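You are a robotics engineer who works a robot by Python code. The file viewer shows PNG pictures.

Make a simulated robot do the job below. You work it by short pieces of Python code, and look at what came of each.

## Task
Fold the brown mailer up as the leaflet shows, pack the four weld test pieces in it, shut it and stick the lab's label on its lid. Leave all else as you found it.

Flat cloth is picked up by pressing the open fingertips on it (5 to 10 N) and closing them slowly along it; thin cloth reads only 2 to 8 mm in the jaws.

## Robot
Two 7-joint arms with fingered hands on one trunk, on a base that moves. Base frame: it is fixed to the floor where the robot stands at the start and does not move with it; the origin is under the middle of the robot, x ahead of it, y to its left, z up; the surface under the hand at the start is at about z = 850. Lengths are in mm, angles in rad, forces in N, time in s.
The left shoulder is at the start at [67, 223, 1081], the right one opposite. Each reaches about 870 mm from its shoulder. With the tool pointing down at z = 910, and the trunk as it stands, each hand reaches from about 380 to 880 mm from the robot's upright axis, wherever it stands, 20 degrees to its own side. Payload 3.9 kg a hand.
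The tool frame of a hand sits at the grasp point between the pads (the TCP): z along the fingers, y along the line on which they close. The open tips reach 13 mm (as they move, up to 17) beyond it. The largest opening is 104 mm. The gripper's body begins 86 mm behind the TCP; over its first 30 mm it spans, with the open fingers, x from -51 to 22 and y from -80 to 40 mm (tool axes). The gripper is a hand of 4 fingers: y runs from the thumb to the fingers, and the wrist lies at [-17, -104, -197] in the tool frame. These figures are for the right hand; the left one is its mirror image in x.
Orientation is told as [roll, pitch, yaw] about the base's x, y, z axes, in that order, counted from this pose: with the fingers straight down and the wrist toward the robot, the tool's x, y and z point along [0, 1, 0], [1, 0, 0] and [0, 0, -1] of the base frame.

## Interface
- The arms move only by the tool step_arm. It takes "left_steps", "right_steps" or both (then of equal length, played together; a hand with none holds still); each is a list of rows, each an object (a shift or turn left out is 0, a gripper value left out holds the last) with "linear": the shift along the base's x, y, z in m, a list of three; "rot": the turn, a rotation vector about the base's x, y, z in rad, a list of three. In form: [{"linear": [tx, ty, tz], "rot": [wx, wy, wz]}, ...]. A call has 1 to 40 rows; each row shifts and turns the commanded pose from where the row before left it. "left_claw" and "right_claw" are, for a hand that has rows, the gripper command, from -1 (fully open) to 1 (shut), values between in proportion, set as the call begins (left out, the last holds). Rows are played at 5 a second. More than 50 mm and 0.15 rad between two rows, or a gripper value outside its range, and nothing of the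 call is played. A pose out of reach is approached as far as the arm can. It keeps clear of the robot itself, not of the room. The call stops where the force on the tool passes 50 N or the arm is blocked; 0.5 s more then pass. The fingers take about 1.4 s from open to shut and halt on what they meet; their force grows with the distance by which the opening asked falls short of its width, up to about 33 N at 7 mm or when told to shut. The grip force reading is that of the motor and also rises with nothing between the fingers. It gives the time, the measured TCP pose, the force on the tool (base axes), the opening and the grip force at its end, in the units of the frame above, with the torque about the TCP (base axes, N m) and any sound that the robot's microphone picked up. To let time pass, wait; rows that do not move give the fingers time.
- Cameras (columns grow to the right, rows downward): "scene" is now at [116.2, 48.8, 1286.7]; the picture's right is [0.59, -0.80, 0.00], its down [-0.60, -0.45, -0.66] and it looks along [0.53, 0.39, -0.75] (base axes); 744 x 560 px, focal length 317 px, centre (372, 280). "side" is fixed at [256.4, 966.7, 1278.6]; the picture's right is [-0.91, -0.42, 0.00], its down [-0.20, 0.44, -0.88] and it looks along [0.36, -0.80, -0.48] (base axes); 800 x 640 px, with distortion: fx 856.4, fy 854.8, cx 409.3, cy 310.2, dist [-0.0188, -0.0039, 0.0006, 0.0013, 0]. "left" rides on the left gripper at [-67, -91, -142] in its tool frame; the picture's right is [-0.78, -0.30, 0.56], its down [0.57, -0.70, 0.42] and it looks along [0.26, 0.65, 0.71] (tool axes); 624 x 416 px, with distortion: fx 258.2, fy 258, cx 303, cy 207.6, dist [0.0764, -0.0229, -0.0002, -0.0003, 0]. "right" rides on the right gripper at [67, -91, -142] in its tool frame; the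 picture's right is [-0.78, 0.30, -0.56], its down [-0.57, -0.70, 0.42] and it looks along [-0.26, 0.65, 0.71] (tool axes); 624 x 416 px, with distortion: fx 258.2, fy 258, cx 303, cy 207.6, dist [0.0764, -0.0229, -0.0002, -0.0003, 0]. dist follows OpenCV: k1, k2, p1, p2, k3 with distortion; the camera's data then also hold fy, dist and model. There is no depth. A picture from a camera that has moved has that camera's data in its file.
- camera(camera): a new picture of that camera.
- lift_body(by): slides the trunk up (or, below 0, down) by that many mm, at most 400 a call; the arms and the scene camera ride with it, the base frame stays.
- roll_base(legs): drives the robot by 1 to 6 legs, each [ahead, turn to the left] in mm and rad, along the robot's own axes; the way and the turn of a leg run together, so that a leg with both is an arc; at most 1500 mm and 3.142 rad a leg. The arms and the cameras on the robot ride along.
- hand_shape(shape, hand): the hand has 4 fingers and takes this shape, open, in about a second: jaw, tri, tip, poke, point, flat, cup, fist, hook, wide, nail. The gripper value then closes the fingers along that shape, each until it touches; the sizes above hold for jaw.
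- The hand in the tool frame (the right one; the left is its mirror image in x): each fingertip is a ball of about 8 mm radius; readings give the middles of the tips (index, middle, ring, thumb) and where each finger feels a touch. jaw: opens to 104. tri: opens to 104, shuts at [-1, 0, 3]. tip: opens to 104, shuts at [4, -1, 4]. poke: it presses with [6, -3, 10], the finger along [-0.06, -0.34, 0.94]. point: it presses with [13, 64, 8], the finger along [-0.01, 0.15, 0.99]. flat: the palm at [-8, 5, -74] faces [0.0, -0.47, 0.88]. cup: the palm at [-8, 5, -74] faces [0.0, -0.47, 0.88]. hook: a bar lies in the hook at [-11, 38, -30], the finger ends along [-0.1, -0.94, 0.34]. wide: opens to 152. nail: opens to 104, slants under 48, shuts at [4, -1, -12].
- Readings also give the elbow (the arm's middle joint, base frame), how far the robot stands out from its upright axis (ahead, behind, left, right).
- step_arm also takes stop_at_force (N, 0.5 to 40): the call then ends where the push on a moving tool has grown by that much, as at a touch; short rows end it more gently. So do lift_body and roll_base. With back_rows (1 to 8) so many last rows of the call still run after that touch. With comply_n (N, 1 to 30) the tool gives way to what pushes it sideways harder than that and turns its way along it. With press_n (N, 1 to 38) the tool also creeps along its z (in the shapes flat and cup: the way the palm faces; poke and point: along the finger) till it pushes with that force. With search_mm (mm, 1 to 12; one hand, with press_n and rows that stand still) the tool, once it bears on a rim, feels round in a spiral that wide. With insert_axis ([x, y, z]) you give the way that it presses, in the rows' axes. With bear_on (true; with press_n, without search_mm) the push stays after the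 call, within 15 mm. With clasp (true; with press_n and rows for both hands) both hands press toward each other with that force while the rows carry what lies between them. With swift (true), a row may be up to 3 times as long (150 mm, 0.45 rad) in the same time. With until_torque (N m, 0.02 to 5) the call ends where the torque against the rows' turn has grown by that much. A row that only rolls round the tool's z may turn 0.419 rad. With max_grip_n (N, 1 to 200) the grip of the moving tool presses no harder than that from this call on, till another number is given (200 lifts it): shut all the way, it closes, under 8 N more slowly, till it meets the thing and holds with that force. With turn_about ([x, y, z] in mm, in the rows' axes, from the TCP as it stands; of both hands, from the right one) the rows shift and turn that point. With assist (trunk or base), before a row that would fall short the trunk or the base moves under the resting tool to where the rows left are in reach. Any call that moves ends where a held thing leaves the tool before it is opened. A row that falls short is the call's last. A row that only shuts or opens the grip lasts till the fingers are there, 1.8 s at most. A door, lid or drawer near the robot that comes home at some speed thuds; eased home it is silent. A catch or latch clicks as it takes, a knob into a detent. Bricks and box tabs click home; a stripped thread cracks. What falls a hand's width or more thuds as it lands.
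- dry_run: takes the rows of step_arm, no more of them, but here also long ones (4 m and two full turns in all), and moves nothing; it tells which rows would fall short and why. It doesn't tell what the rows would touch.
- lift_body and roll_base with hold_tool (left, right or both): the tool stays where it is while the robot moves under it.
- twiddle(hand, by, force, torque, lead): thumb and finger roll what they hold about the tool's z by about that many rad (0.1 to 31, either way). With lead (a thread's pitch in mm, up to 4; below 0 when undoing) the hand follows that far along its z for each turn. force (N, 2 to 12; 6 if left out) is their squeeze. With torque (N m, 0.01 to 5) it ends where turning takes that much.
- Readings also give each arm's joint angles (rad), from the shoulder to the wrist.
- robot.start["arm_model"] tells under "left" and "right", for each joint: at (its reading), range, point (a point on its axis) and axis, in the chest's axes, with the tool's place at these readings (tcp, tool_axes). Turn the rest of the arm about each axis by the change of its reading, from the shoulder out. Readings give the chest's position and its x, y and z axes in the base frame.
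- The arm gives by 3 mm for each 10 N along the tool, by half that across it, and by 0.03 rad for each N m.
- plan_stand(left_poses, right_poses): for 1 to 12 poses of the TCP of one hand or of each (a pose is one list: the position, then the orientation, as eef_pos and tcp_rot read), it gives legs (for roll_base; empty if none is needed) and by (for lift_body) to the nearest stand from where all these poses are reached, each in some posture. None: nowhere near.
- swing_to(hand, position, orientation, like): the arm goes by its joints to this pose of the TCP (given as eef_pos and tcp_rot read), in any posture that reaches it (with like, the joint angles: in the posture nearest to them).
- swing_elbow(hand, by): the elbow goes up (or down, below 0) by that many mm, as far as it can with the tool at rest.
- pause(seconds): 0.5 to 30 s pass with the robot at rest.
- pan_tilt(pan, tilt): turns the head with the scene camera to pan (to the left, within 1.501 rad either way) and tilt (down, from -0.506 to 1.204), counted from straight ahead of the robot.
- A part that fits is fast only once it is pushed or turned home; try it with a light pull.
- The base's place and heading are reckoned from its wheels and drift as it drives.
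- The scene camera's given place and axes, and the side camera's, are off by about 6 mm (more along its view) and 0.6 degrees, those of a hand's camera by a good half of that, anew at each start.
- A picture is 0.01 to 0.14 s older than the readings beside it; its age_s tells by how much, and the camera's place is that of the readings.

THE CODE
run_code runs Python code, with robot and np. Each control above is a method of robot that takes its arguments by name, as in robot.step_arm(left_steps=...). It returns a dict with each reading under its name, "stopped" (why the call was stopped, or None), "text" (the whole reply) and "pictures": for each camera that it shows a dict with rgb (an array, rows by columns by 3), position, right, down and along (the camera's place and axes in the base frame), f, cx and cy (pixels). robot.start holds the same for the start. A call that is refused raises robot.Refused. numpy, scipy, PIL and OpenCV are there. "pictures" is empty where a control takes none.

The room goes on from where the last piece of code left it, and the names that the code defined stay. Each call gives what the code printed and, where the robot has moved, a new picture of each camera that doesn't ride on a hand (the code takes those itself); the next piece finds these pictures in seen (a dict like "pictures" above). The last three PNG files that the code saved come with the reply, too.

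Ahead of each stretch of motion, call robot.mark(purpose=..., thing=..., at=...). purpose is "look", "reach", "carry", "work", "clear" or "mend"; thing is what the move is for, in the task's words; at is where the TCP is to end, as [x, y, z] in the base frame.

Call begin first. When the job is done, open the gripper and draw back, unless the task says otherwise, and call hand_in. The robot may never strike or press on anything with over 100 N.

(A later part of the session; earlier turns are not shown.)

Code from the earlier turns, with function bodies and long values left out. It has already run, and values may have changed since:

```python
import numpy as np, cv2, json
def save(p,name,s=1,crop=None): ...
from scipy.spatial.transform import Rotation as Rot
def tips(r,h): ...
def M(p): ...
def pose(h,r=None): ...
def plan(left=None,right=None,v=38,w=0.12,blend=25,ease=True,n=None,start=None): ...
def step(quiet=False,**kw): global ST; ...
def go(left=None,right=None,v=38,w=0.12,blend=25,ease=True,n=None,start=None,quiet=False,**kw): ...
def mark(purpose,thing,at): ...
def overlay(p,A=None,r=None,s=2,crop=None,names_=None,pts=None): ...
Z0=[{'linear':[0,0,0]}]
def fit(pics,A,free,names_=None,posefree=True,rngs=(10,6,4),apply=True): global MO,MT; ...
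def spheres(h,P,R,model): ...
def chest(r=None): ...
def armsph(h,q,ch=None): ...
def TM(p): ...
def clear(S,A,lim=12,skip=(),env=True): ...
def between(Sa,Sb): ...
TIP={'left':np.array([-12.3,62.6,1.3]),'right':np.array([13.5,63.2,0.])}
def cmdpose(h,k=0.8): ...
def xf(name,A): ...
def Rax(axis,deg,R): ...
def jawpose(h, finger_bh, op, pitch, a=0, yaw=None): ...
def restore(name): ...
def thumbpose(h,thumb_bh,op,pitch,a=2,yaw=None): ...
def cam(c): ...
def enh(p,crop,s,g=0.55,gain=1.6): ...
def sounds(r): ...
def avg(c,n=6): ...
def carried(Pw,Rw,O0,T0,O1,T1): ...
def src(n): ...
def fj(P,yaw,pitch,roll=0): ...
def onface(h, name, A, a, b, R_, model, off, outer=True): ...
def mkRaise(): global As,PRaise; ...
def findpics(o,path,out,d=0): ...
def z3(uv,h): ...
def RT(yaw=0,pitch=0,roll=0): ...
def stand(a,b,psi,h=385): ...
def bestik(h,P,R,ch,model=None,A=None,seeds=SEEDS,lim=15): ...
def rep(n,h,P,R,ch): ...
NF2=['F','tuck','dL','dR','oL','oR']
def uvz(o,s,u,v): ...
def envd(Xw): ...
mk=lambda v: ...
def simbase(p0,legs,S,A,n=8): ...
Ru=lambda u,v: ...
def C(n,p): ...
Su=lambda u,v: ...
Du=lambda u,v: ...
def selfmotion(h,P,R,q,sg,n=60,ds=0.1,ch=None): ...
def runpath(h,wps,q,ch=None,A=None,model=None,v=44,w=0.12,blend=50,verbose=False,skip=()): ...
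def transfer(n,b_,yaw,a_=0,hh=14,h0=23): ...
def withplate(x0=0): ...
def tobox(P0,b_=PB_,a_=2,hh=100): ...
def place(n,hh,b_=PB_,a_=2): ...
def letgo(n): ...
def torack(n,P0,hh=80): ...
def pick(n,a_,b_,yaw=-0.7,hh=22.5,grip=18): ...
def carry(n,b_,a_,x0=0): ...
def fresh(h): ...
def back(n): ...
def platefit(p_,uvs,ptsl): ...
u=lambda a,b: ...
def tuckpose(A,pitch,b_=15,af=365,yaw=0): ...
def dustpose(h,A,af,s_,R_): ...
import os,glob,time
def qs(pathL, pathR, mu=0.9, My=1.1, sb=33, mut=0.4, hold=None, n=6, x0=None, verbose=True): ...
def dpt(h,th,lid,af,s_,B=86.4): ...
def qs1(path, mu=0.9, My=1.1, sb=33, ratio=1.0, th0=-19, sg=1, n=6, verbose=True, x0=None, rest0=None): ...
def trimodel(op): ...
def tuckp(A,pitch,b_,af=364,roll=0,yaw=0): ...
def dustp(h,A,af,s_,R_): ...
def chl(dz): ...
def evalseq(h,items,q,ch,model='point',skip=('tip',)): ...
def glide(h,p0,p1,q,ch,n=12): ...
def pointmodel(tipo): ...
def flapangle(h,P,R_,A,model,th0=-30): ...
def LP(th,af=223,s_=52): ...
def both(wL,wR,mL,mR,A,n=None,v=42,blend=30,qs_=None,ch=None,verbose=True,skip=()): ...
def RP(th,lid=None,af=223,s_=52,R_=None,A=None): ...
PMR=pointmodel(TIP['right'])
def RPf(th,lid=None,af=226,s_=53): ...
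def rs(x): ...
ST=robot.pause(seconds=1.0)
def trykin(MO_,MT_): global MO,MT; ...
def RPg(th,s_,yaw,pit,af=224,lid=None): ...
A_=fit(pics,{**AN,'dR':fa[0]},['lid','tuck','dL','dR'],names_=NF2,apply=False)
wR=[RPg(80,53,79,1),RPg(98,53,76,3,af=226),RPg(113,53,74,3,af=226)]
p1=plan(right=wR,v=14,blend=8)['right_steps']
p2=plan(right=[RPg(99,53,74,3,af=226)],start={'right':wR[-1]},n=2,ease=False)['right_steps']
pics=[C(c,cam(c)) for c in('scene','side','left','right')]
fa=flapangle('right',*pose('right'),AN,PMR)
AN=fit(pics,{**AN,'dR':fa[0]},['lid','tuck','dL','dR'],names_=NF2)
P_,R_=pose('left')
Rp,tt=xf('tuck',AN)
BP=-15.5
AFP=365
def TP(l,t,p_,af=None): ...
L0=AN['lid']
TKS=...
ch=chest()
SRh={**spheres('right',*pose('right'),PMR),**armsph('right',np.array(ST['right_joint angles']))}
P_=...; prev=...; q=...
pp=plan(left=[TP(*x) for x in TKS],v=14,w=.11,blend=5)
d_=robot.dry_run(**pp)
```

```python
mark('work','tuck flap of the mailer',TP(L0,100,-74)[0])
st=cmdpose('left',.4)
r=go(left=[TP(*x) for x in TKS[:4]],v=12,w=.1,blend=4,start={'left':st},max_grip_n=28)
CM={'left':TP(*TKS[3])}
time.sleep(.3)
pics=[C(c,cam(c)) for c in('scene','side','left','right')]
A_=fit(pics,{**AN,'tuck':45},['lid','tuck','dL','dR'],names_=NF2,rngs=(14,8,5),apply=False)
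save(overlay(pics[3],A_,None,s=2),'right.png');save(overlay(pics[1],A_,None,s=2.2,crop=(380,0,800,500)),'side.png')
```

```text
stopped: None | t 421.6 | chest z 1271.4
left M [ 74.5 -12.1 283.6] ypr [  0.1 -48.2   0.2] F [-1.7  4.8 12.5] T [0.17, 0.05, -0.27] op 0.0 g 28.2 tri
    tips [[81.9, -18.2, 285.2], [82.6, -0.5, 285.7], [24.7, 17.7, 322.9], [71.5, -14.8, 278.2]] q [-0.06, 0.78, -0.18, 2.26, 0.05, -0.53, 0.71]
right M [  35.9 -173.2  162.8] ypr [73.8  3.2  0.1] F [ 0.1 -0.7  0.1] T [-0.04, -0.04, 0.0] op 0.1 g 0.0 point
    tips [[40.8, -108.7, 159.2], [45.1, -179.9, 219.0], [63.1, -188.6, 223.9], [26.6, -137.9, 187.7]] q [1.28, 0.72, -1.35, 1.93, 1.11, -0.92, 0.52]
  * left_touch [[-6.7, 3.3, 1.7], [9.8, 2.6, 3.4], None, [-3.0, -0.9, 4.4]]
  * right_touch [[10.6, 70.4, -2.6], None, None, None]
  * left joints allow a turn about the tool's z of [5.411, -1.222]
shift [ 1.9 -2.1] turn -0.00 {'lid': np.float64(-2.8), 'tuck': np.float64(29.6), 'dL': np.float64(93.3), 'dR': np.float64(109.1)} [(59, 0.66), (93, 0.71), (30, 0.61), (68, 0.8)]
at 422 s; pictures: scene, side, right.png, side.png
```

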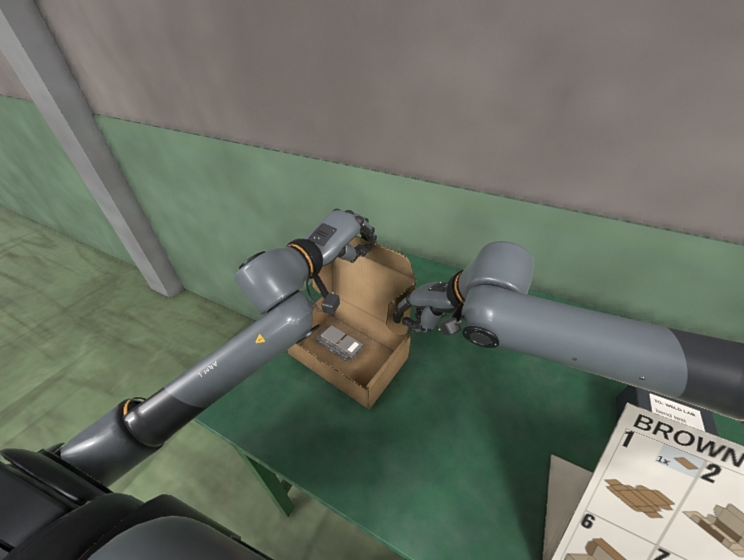

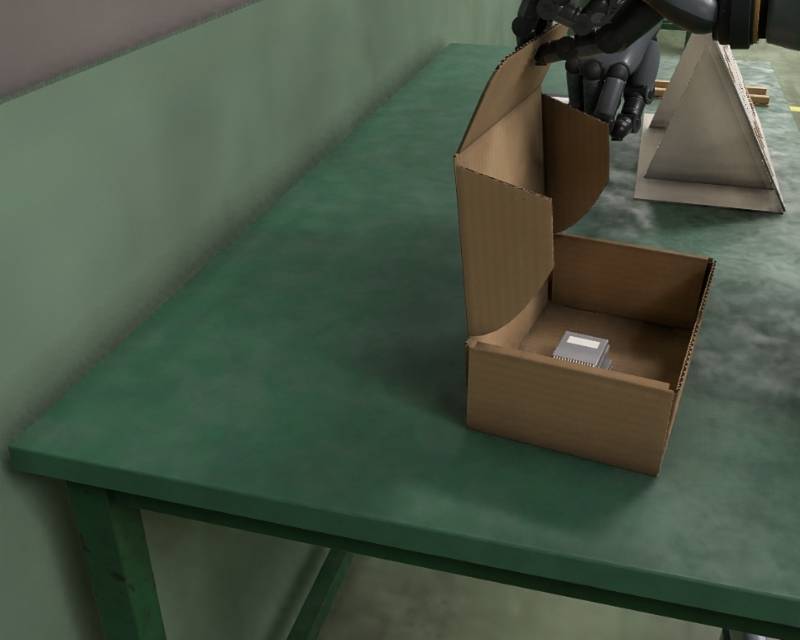

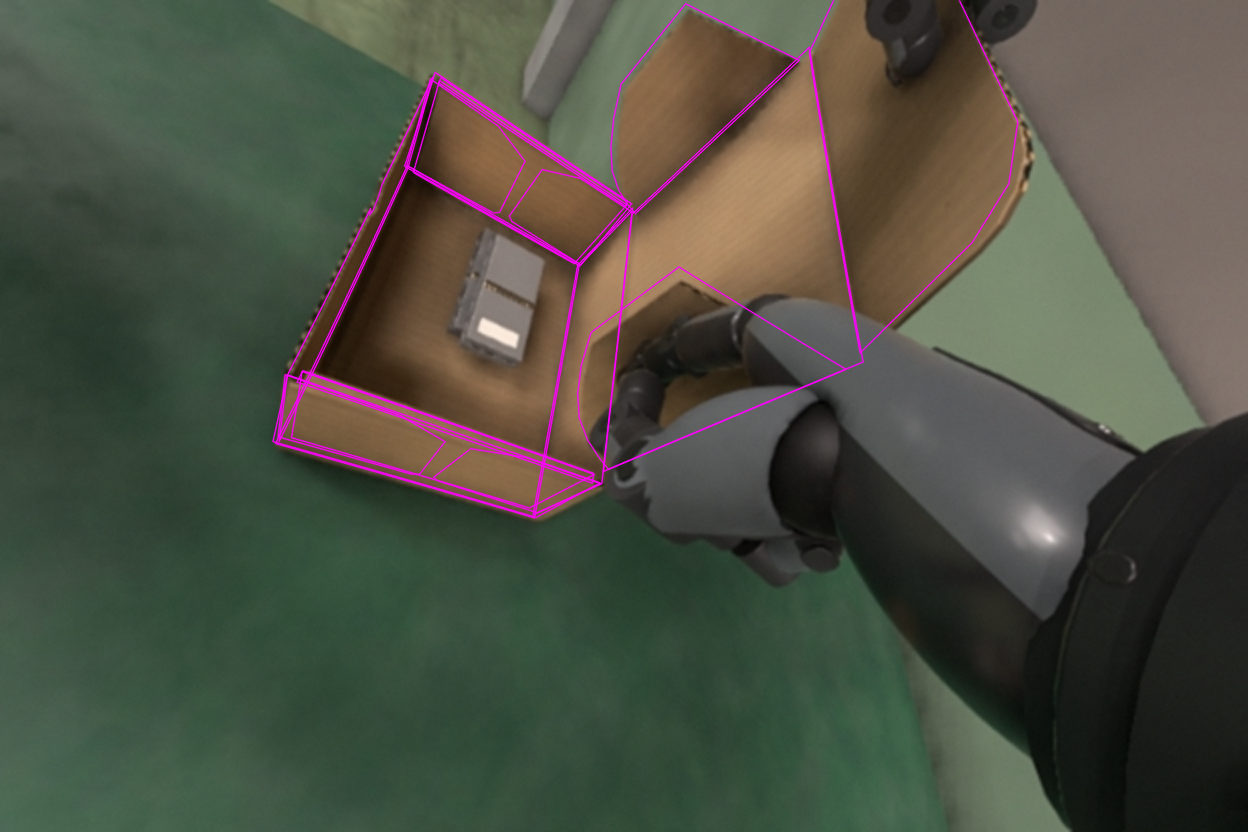

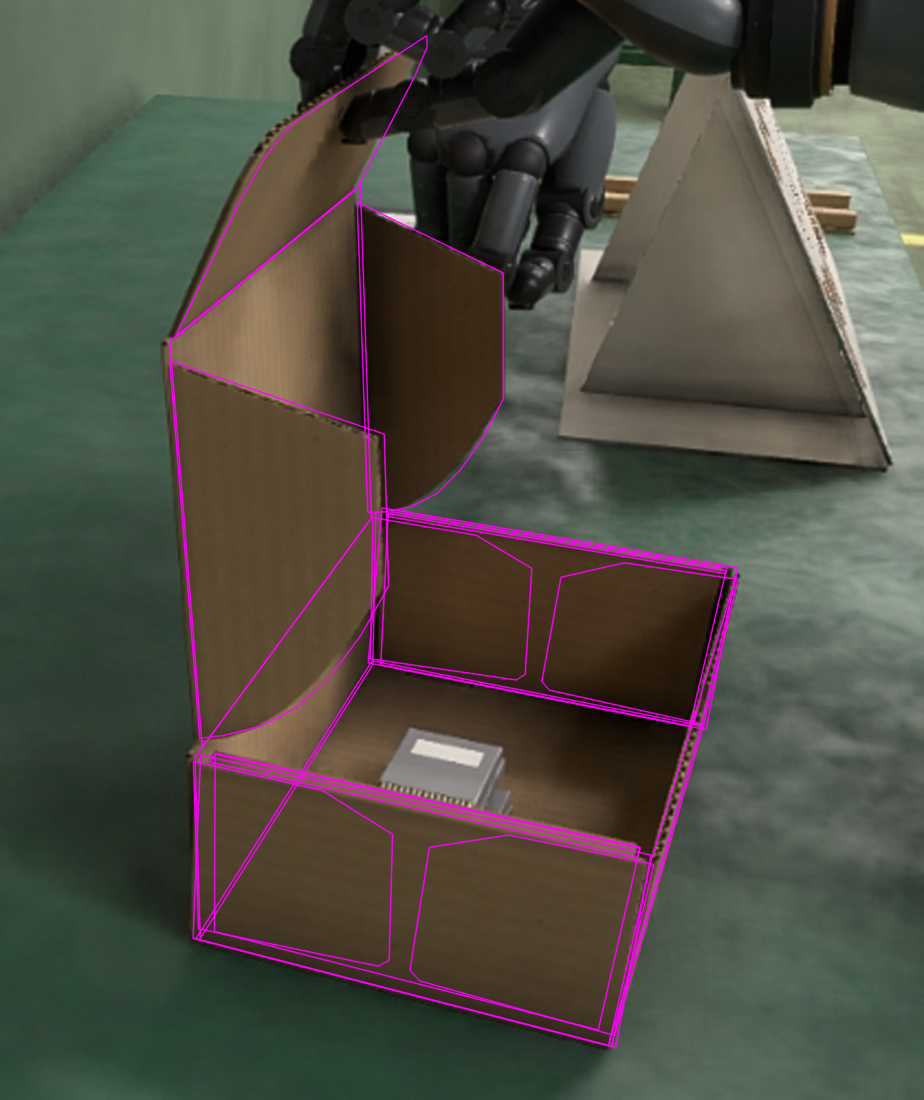

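```python
def pads(A,h='left'):
    P_,R_=pose(h);Rp,tt=xf('tuck',A)
    print([((M(P_+R_@np.array(t_))-tt)@Rp).round(1).tolist() for t_ in ST[h+'_touch'] if t_ is not None],'tips',[((M(X)-tt)@Rp).round(1).tolist() for X in tips(ST,h)])
A_=fit(pics,{**A_,'dR':101,'dL':96},['lid','tuck'],names_=NF2,posefree=False,apply=False);pads(A_)
save(overlay(pics[2],A_,None,s=2),'left.png');save(enh(pics[1],(470,0,620,110),8),'a.png')
```

```text
shift [ 0. -0.] turn 0.00 {'lid': np.float64(-4.1), 'tuck': np.float64(30.7)} [(51, 0.8), (53, 0.9), (23, 0.48), (68, 0.78)]
[[366.7, -18.8, 0.6], [364.9, -2.3, 0.6], [362.4, -15.1, 3.3]] tips [[365.4, -18.2, -3.1], [365.5, -0.5, -3.9], [422.5, 17.7, 34.9], [362.9, -14.8, 9.3]]
at 422 s; pictures: left.png, a.png
```

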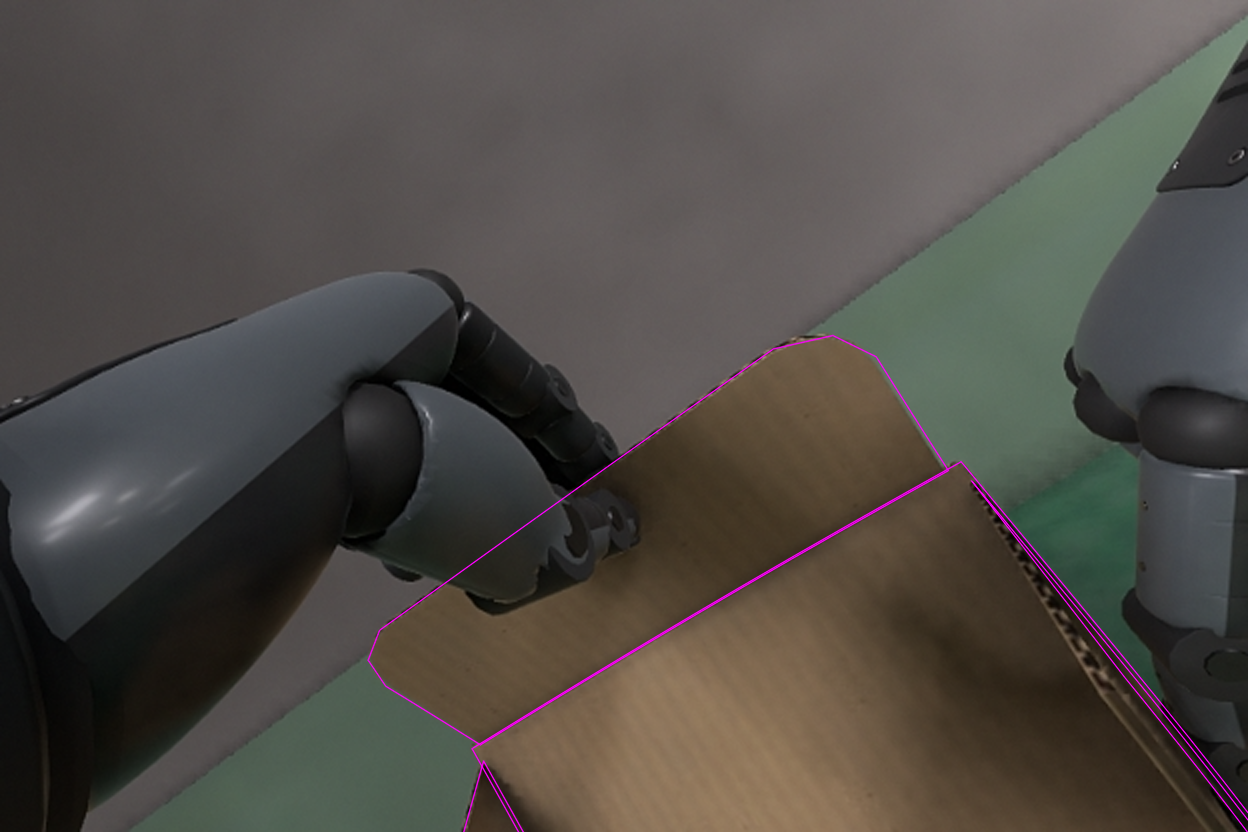

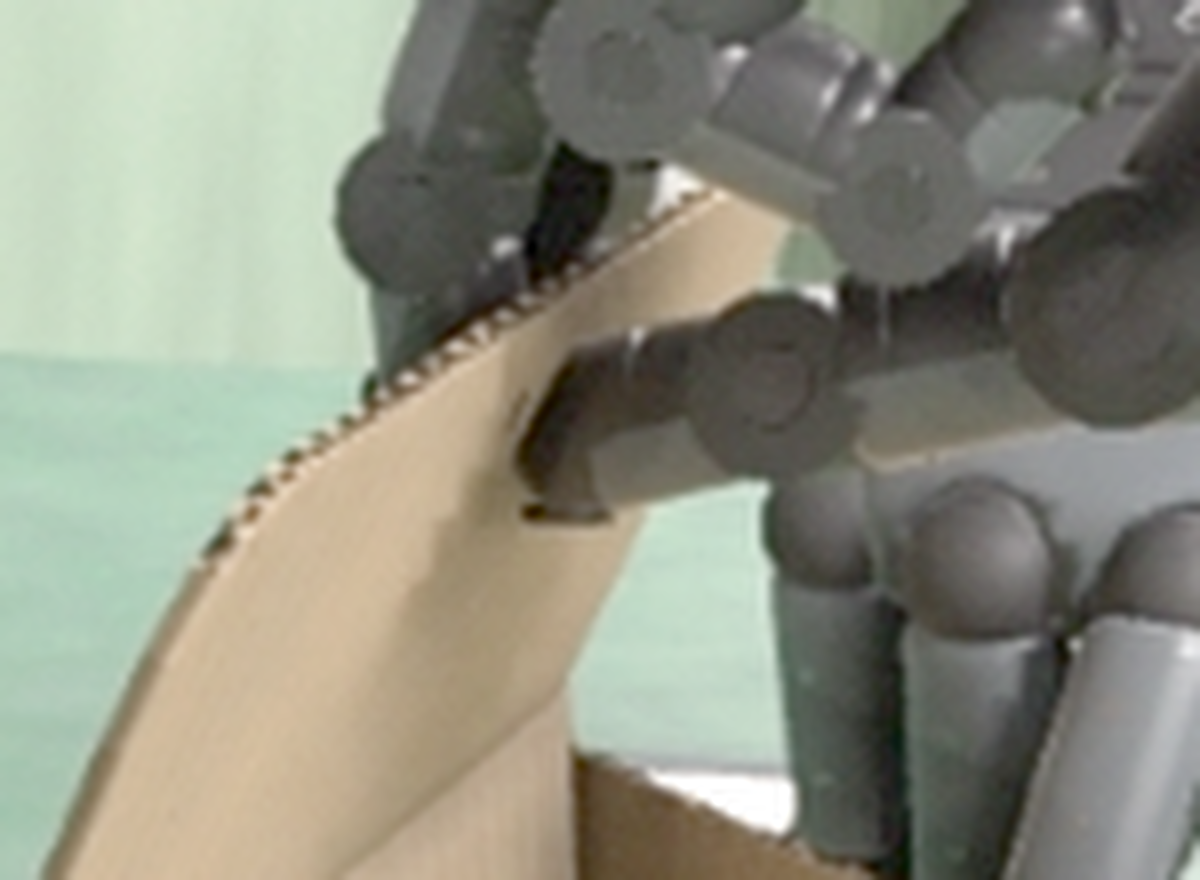

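```python
offP=np.array([0,-1.,3.]);BP=-12.5;AFP=364.5
TK2=[(-7,62,-54),(-7,82,-63),(-6,103,-72)]
r=go(left=[TP(*x) for x in TK2],v=13,w=.1,blend=4,start={'left':CM['left']})
CM={'left':TP(*TK2[-1])}
time.sleep(.3)
pics=[C(c,cam(c)) for c in('scene','side','left','right')]
A_=fit(pics,{**AN,'lid':-6,'tuck':100,'dR':101},['lid','tuck','dL','dR'],names_=NF2,rngs=(14,8,5),apply=False);pads(A_)
save(overlay(pics[3],A_,None,s=2),'right.png');save(overlay(pics[1],A_,None,s=2.2,crop=(380,0,800,500)),'side.png');save(overlay(pics[2],A_,None,s=2),'left.png')
```

```text
stopped: None | t 423.4 | chest z 1270.0
left M [ 43.3 -12.7 228.3] ypr [ -1.1 -72.6   1.3] F [ 0.4 -1.5 10.3] T [0.32, -0.45, 0.04] op 0.0 g 27.6 tri
    tips [[47.4, -19.7, 232.3], [47.5, -2.1, 232.5], [-18.3, 17.2, 243.7], [44.0, -15.7, 217.9]] q [-0.3, 0.26, -0.11, 2.02, -0.23, 0.24, 0.48]
right M [  36.5 -175.4  162.2] ypr [73.8  3.2  0.1] F [-0.5 -0.6  0.3] T [-0.04, -0.01, 0.05] op 0.1 g 0.1 point
    tips [[41.4, -110.9, 158.6], [45.8, -182.0, 218.4], [63.8, -190.7, 223.3], [27.2, -140.1, 187.1]] q [1.28, 0.72, -1.35, 1.93, 1.11, -0.92, 0.52]
  * left_touch [[-7.7, 0.0, 5.3], [9.8, 2.7, 9.1], None, [-3.2, -5.0, -0.8]]
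  * right_touch [[12.7, 69.8, 0.0], None, None, None]
  * left joints allow a turn about the tool's z of [4.363, -0.349]
shift [ 1.6 -1.9] turn 0.27 {'lid': np.float64(-5.6), 'tuck': np.float64(99.7), 'dL': np.float64(89.1), 'dR': np.float64(106.0)} [(66, 0.7), (95, 1.4), (28, 0.44), (59, 0.33)]
[[362.6, -20.4, 1.7], [358.3, -2.9, 0.2], [370.0, -15.9, 4.5]] tips [[363.5, -19.7, -4.0], [363.5, -2.1, -4.2], [429.1, 17.2, -16.0], [367.1, -15.7, 10.4]]
at 423 s; pictures: scene, side, right.png, side.png, left.png
```

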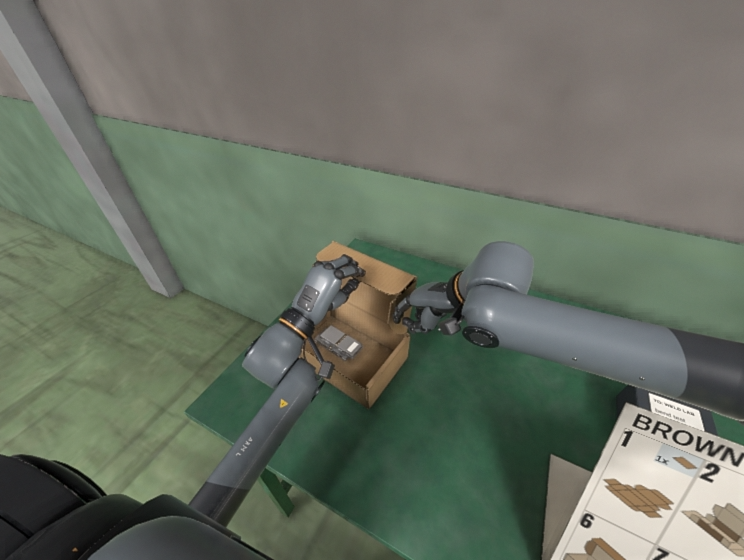

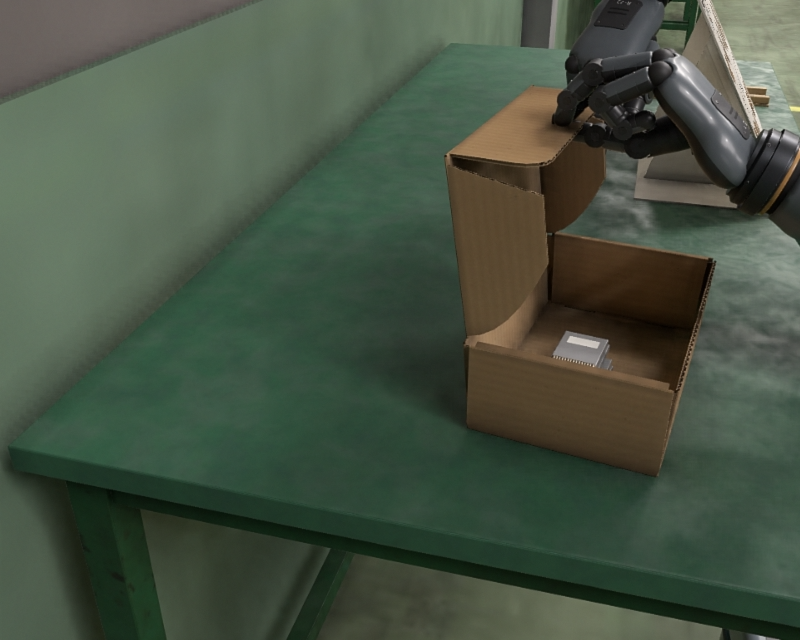

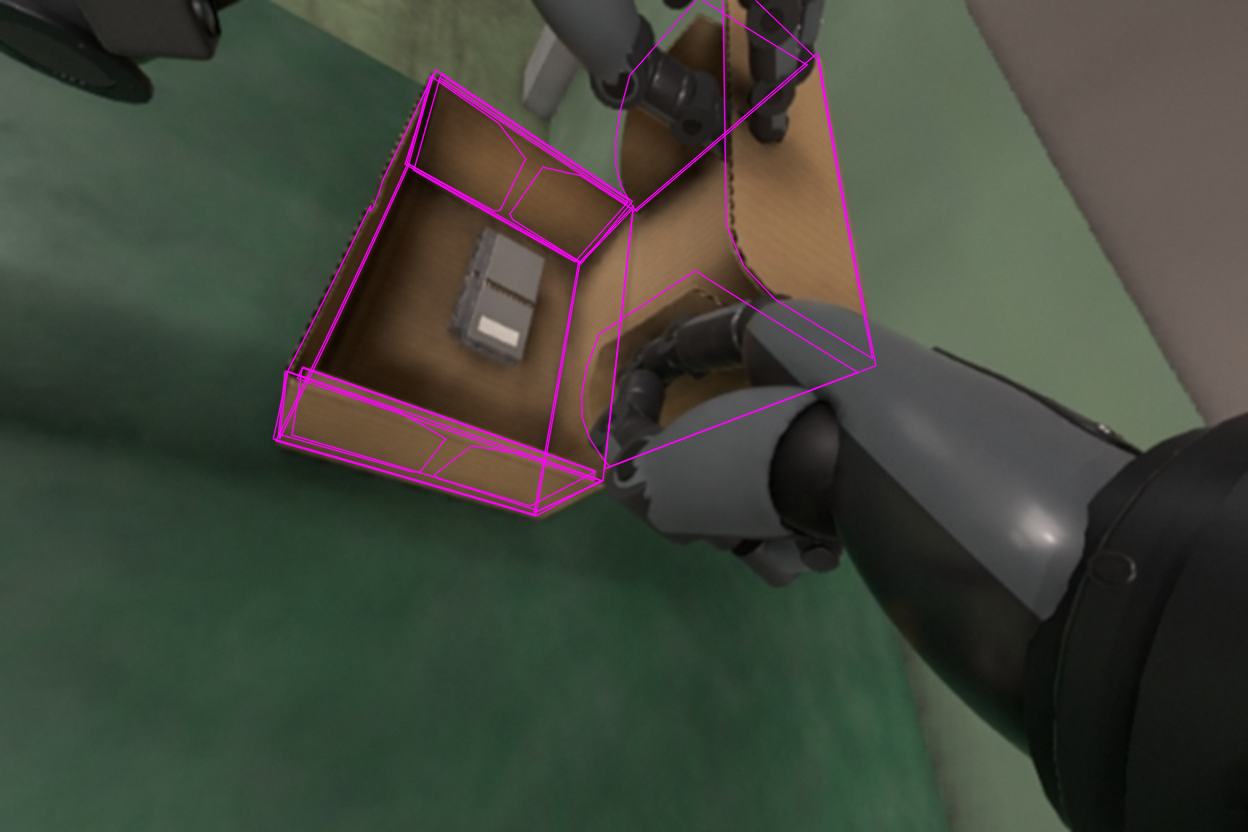

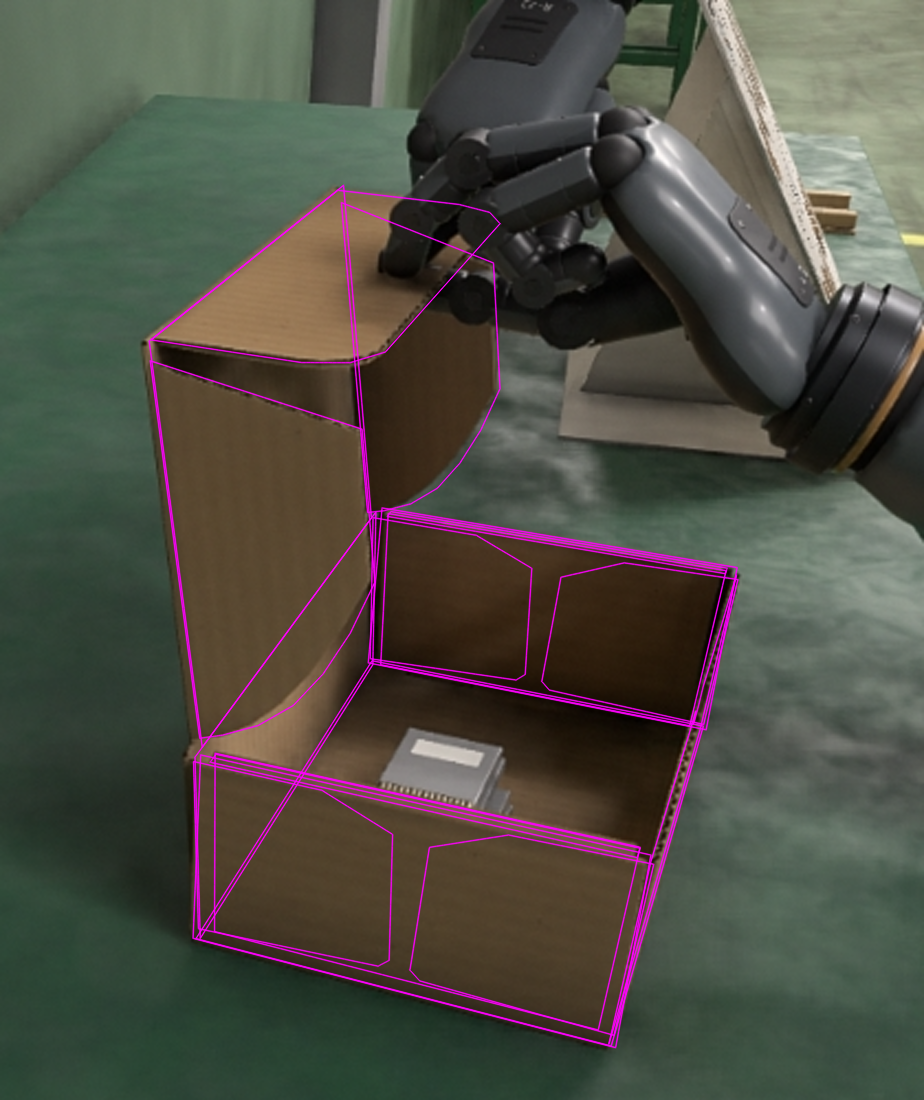

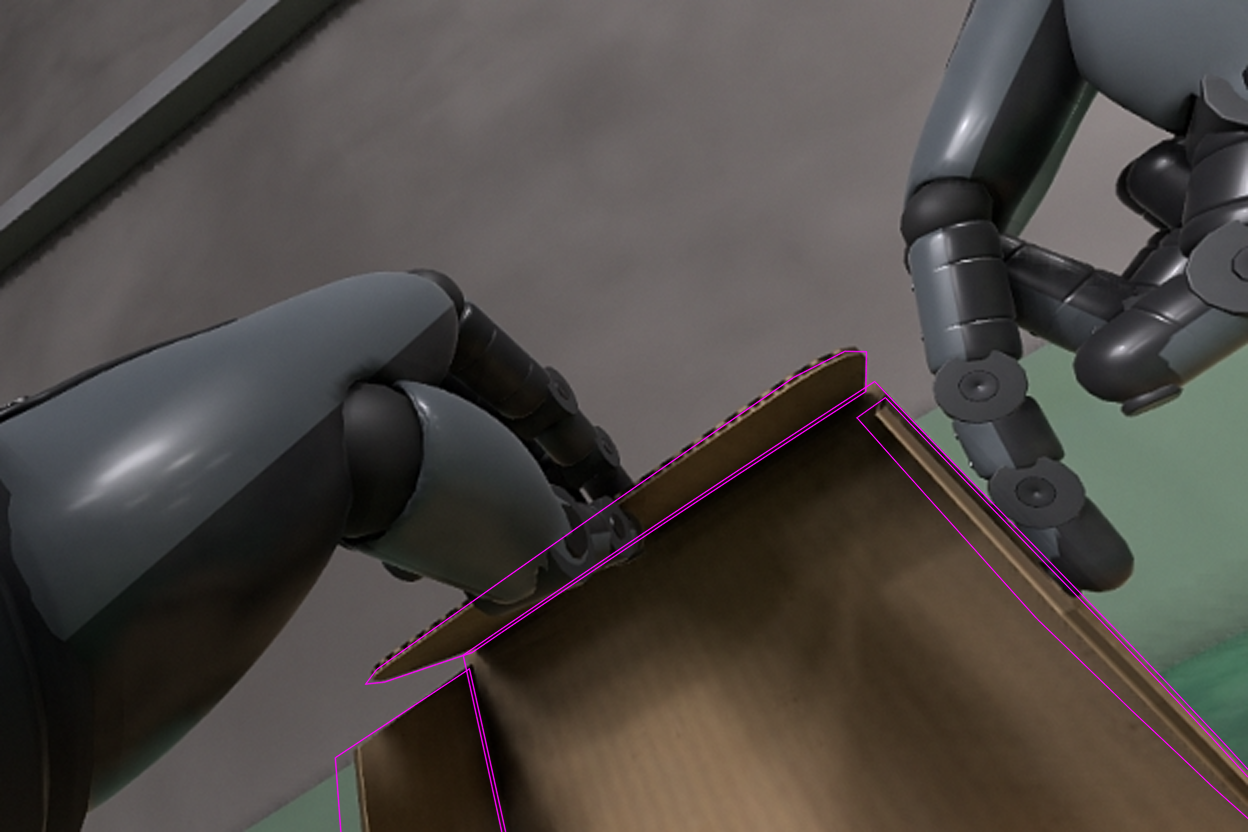

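```python
AN={**AN,'lid':-5.6,'tuck':100,'dL':96,'dR':99}
def sync(lids,fL,fR,start):
    o={}
    for h,f in(('left',fL),('right',fR)):
        if f is None: continue
        Ps=[start[h]]+[f(l) for l in lids]
        o[h+'_steps']=[{'linear':[float(x) for x in (b[0]-a[0])/1000],'rot':[float(x) for x in Rot.from_matrix(b[1]@a[1].T).as_rotvec()]} for a,b in zip(Ps[:-1],Ps[1:])]
    return o
fL=lambda l: TP(l,97-l,-72)
fR=lambda l: RPg(100,52,74,3+3*(l+6)/49,af=227,lid=l)
lids=[-4,-1,3,8,13,18,21]
pp=sync(lids,fL,fR,{'left':CM['left'],'right':pose('right')})
print([round(1000*np.linalg.norm(x['linear']),1) for x in pp['left_steps']],[round(1000*np.linalg.norm(x['linear']),1) for x in pp['right_steps']],robot.dry_run(**pp)['text'][:22])
mark('work','lid of the mailer',fL(43)[0])
r=step(**pp);CM={'left':fL(lids[-1]),'right':fR(lids[-1])}
time.sleep(.3)
pics=[C(c,cam(c)) for c in('scene','side','left','right')]
A_=fit(pics,{**AN,'lid':21,'tuck':76},['lid','tuck'],names_=NF2,rngs=(14,8,5),apply=False);pads(A_)
save(overlay(pics[3],A_,None,s=2),'right.png');save(overlay(pics[1],A_,None,s=2.2,crop=(380,0,800,500)),'side.png');save(overlay(pics[2],A_,None,s=2),'left.png')
```

```text
[np.float64(5.3), np.float64(7.9), np.float64(10.5), np.float64(13.1), np.float64(13.1), np.float64(13.1), np.float64(7.9)] [np.float64(3.2), np.float64(4.6), np.float64(6.1), np.float64(7.6), np.float64(7.6), np.float64(7.5), np.float64(4.5)] every row is in reach

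stopped: None | t 425.3 | chest z 1269.9
left M [-26.5 -13.8 223.4] ypr [ -0.1 -72.8   0.5] F [-0.3 -1.   7.8] T [0.3, -0.43, 0.1] op 0.0 g 28.3 tri
    tips [[-22.4, -20.7, 227.5], [-22.4, -3.1, 227.6], [-88.2, 16.0, 238.5], [-26.4, -16.1, 214.4]] q [-0.53, 0.28, -0.09, 2.16, -0.22, 0.34, 0.48]
right M [   4.7 -172.4  139.1] ypr [74.3  4.4 -0.2] F [-1.4 -1.   0. ] T [0.0, 0.02, 0.05] op 0.1 g 0.1 point
    tips [[9.0, -108.0, 134.1], [14.0, -177.7, 195.4], [32.1, -186.1, 200.5], [-4.9, -136.7, 163.2]] q [1.24, 0.69, -1.39, 1.98, 1.0, -0.94, 0.6]
  * left_touch [[-7.3, 0.3, 5.3], [10.4, 2.3, 9.9], None, [-2.1, -5.2, -1.7]]
  * right_touch [[13.2, 68.7, -16.8], None, None, None]
  * left joints allow a turn about the tool's z of [4.538, -0.524]
  * right joints allow a turn about the tool's z of [2.443, -3.142]
shift [ 3.  -1.6] turn 0.59 {'lid': np.float64(22.0), 'tuck': np.float64(72.5)} [(49, 0.48), (94, 0.7), (20, 0.26), (49, 0.82)]
[[360.7, -21.0, 0.2], [355.9, -3.3, -0.4], [369.1, -15.9, 3.2]] tips [[361.7, -20.7, -5.2], [361.7, -3.1, -5.3], [427.4, 16.0, -17.2], [365.9, -16.1, 7.8]]
at 425 s; pictures: scene, side, right.png, side.png, left.png
```

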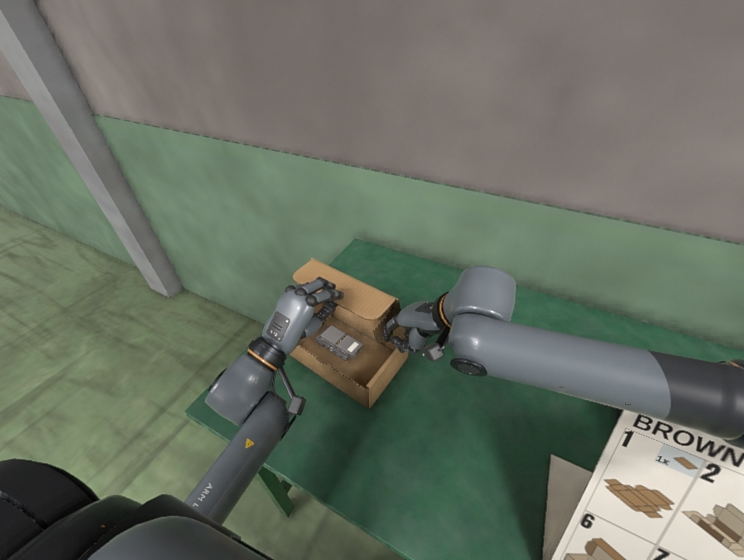

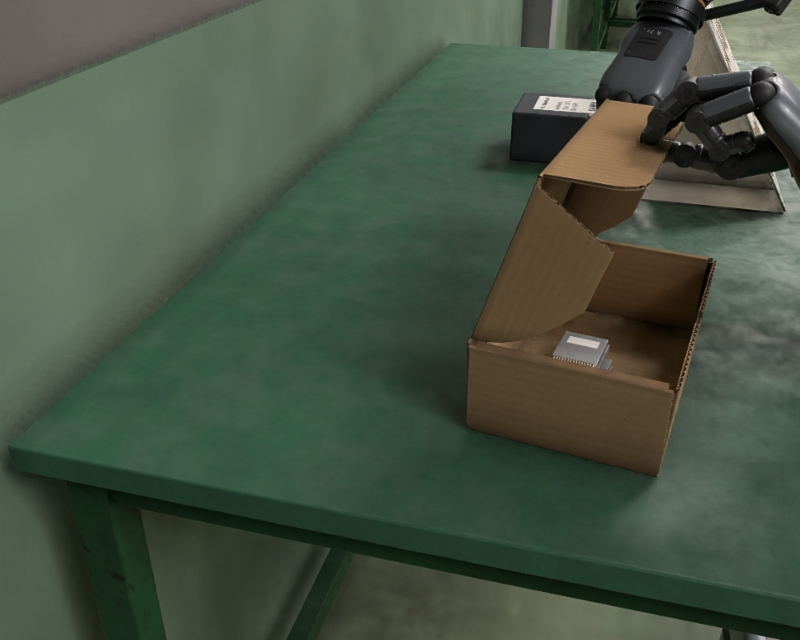

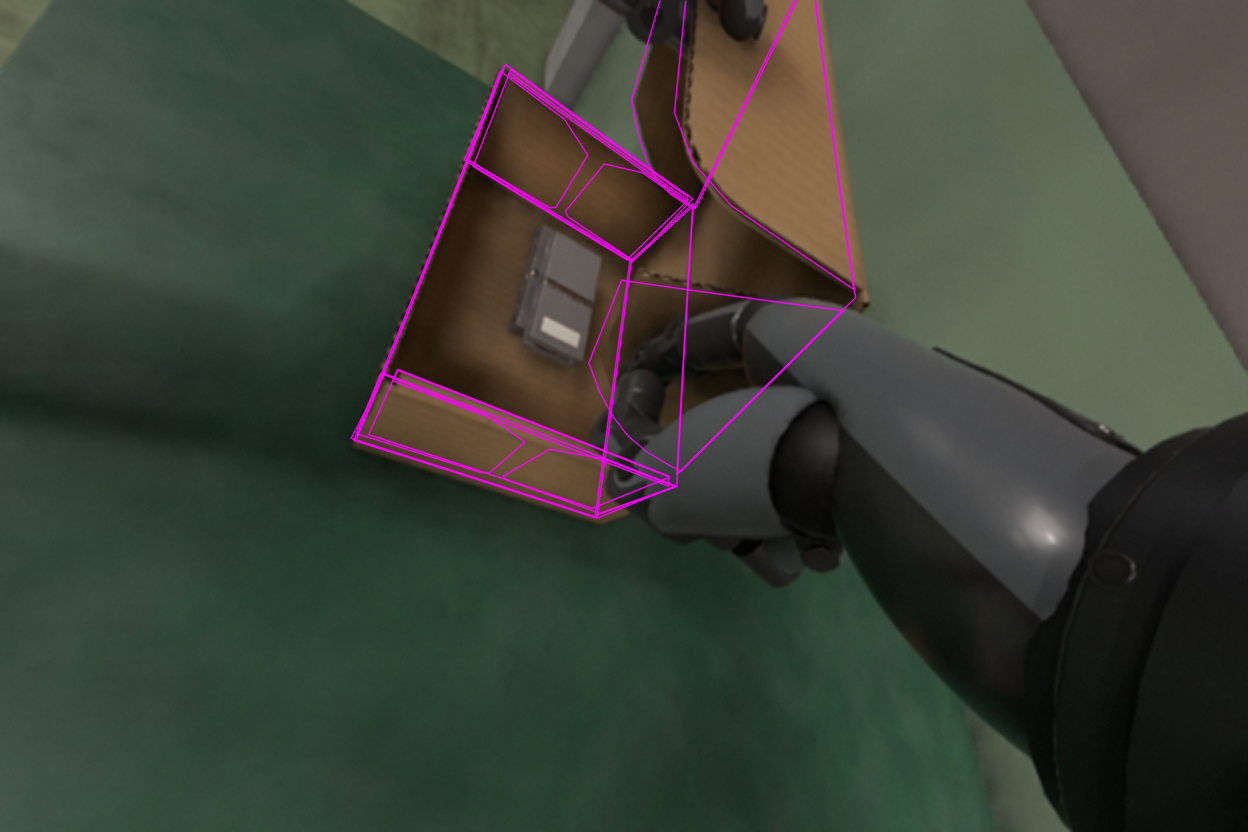

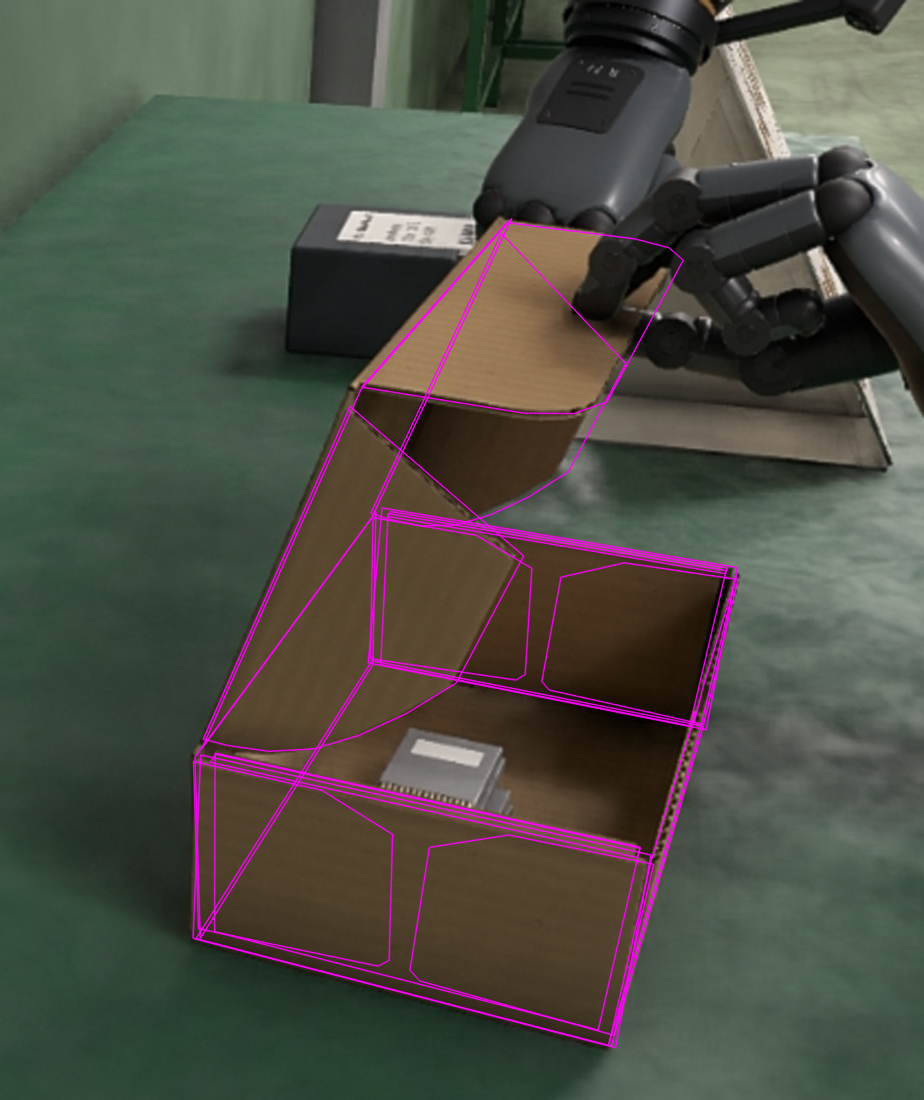

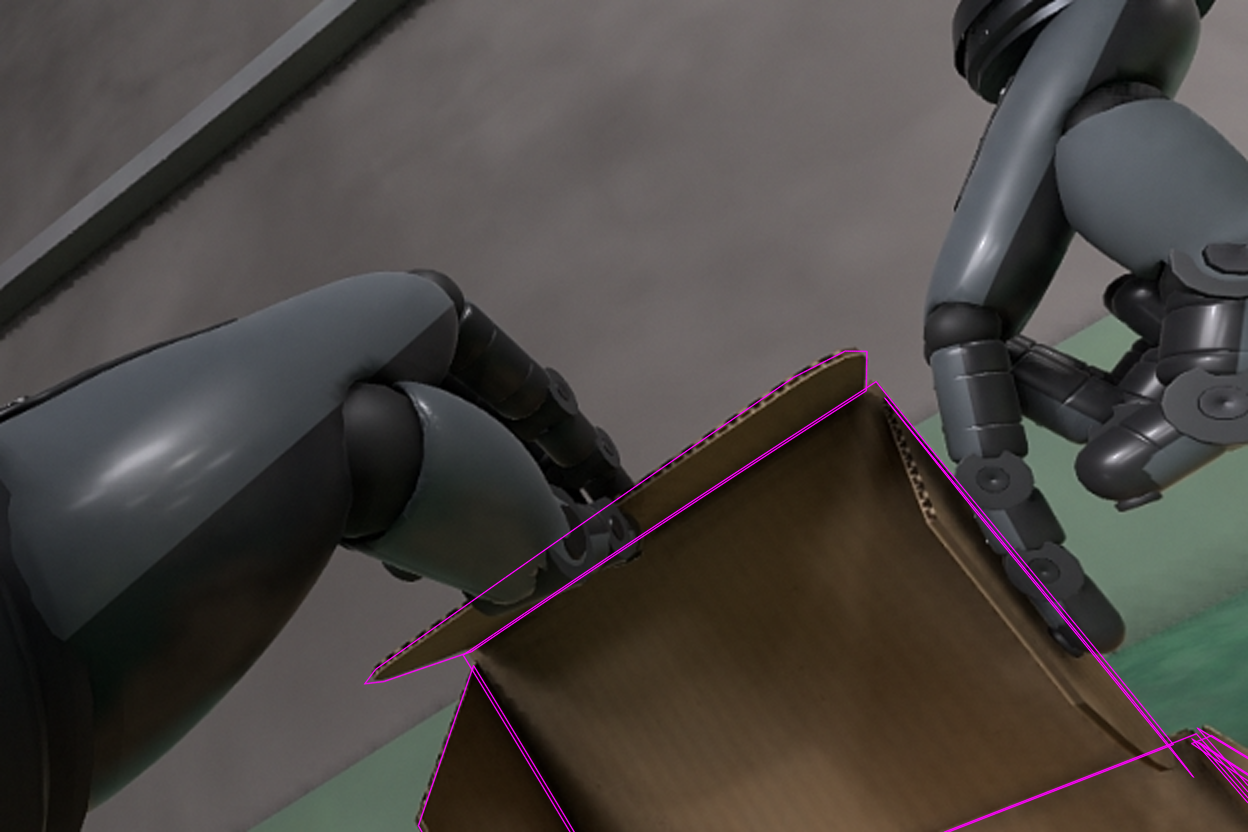

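```python
fR=lambda l: RPg(100-5*min(1,(l-21)/14),51,74,3+3*(l+6)/49,af=228,lid=l)
lids=[23,27,32,37,41,44]
pp=sync(lids,fL,fR,CM)
print([round(1000*float(np.linalg.norm(x['linear'])),1) for x in pp['right_steps']],robot.dry_run(**pp)['text'][:22],M(fR(44)[0]+fR(44)[1]@TIP['right']).round(),clear(spheres('right',*fR(44),PMR),{**AN,'lid':44,'tuck':53},20))
r=step(**pp);CM={'left':fL(lids[-1]),'right':fR(lids[-1])}
time.sleep(.3)
pics=[C(c,cam(c)) for c in('scene','side','left','right')]
A_=fit(pics,{**AN,'lid':44,'tuck':53},['lid','tuck'],names_=NF2,rngs=(14,8,5),apply=False);pads(A_)
save(overlay(pics[3],A_,None,s=2),'right.png');save(overlay(pics[1],A_,None,s=2.2,crop=(380,0,800,500)),'side.png');save(overlay(pics[2],A_,None,s=2),'left.png')
```

```text
[1.8, 6.1, 7.6, 7.5, 6.0, 4.5] every row is in reach
 [  -5. -115.  102.] [('index', 'dR', 2), ('tip', 'dR', 4), ('index', 'lid', 12), ('tip', 'oR', 12), ('tip', 'sR', 12), ('tip', 'iR', 12), ('palm', 'lid', 16), ('palm', 'dR', 16)]
stopped: None | t 427.1 | chest z 1269.9
left M [-81.6 -12.4 192.4] ypr [  0.1 -72.8   0.3] F [-3.2 -0.7  5.7] T [0.21, -0.41, 0.15] op 0.0 g 28.2 tri
    tips [[-77.6, -19.2, 195.0], [-77.5, -1.8, 196.6], [-143.3, 17.3, 207.5], [-81.7, -13.0, 182.1]] q [-0.7, 0.27, -0.08, 2.16, -0.21, 0.51, 0.47]
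right M [  -8.9 -177.2  108.9] ypr [74.3  6.2 -0.1] F [-1.  -3.5 -0.9] T [0.07, -0.01, 0.03] op 96.1 g 0.2 point
    tips [[-4.3, -115.3, 103.0], [1.0, -180.8, 165.3], [19.1, -189.1, 170.4], [-18.2, -140.7, 132.0]] q [1.2, 0.66, -1.43, 1.97, 0.95, -0.95, 0.63]
  * left_touch [[-6.4, 0.2, 5.4], [11.3, 1.7, 9.4], None, [-0.8, -6.1, -1.9]]
  * right_touch [[14.2, 62.1, -43.2], None, None, None]
  * left joints allow a turn about the tool's z of [4.363, -0.524]
  * right joints allow a turn about the tool's z of [2.443, -3.316]
shift [2.6 0.5] turn 0.47 {'lid': np.float64(45.7), 'tuck': np.float64(49.3)} [(47, 0.5), (88, 0.81), (31, 0.52), (46, 1.61)]
[[362.4, -18.8, -0.4], [358.3, -1.1, -0.5], [371.4, -13.3, 3.3]] tips [[363.6, -19.2, -4.3], [363.4, -1.8, -5.9], [429.0, 17.3, -18.5], [368.0, -13.0, 8.4]]
at 427 s; pictures: scene, side, right.png, side.png, left.png
```

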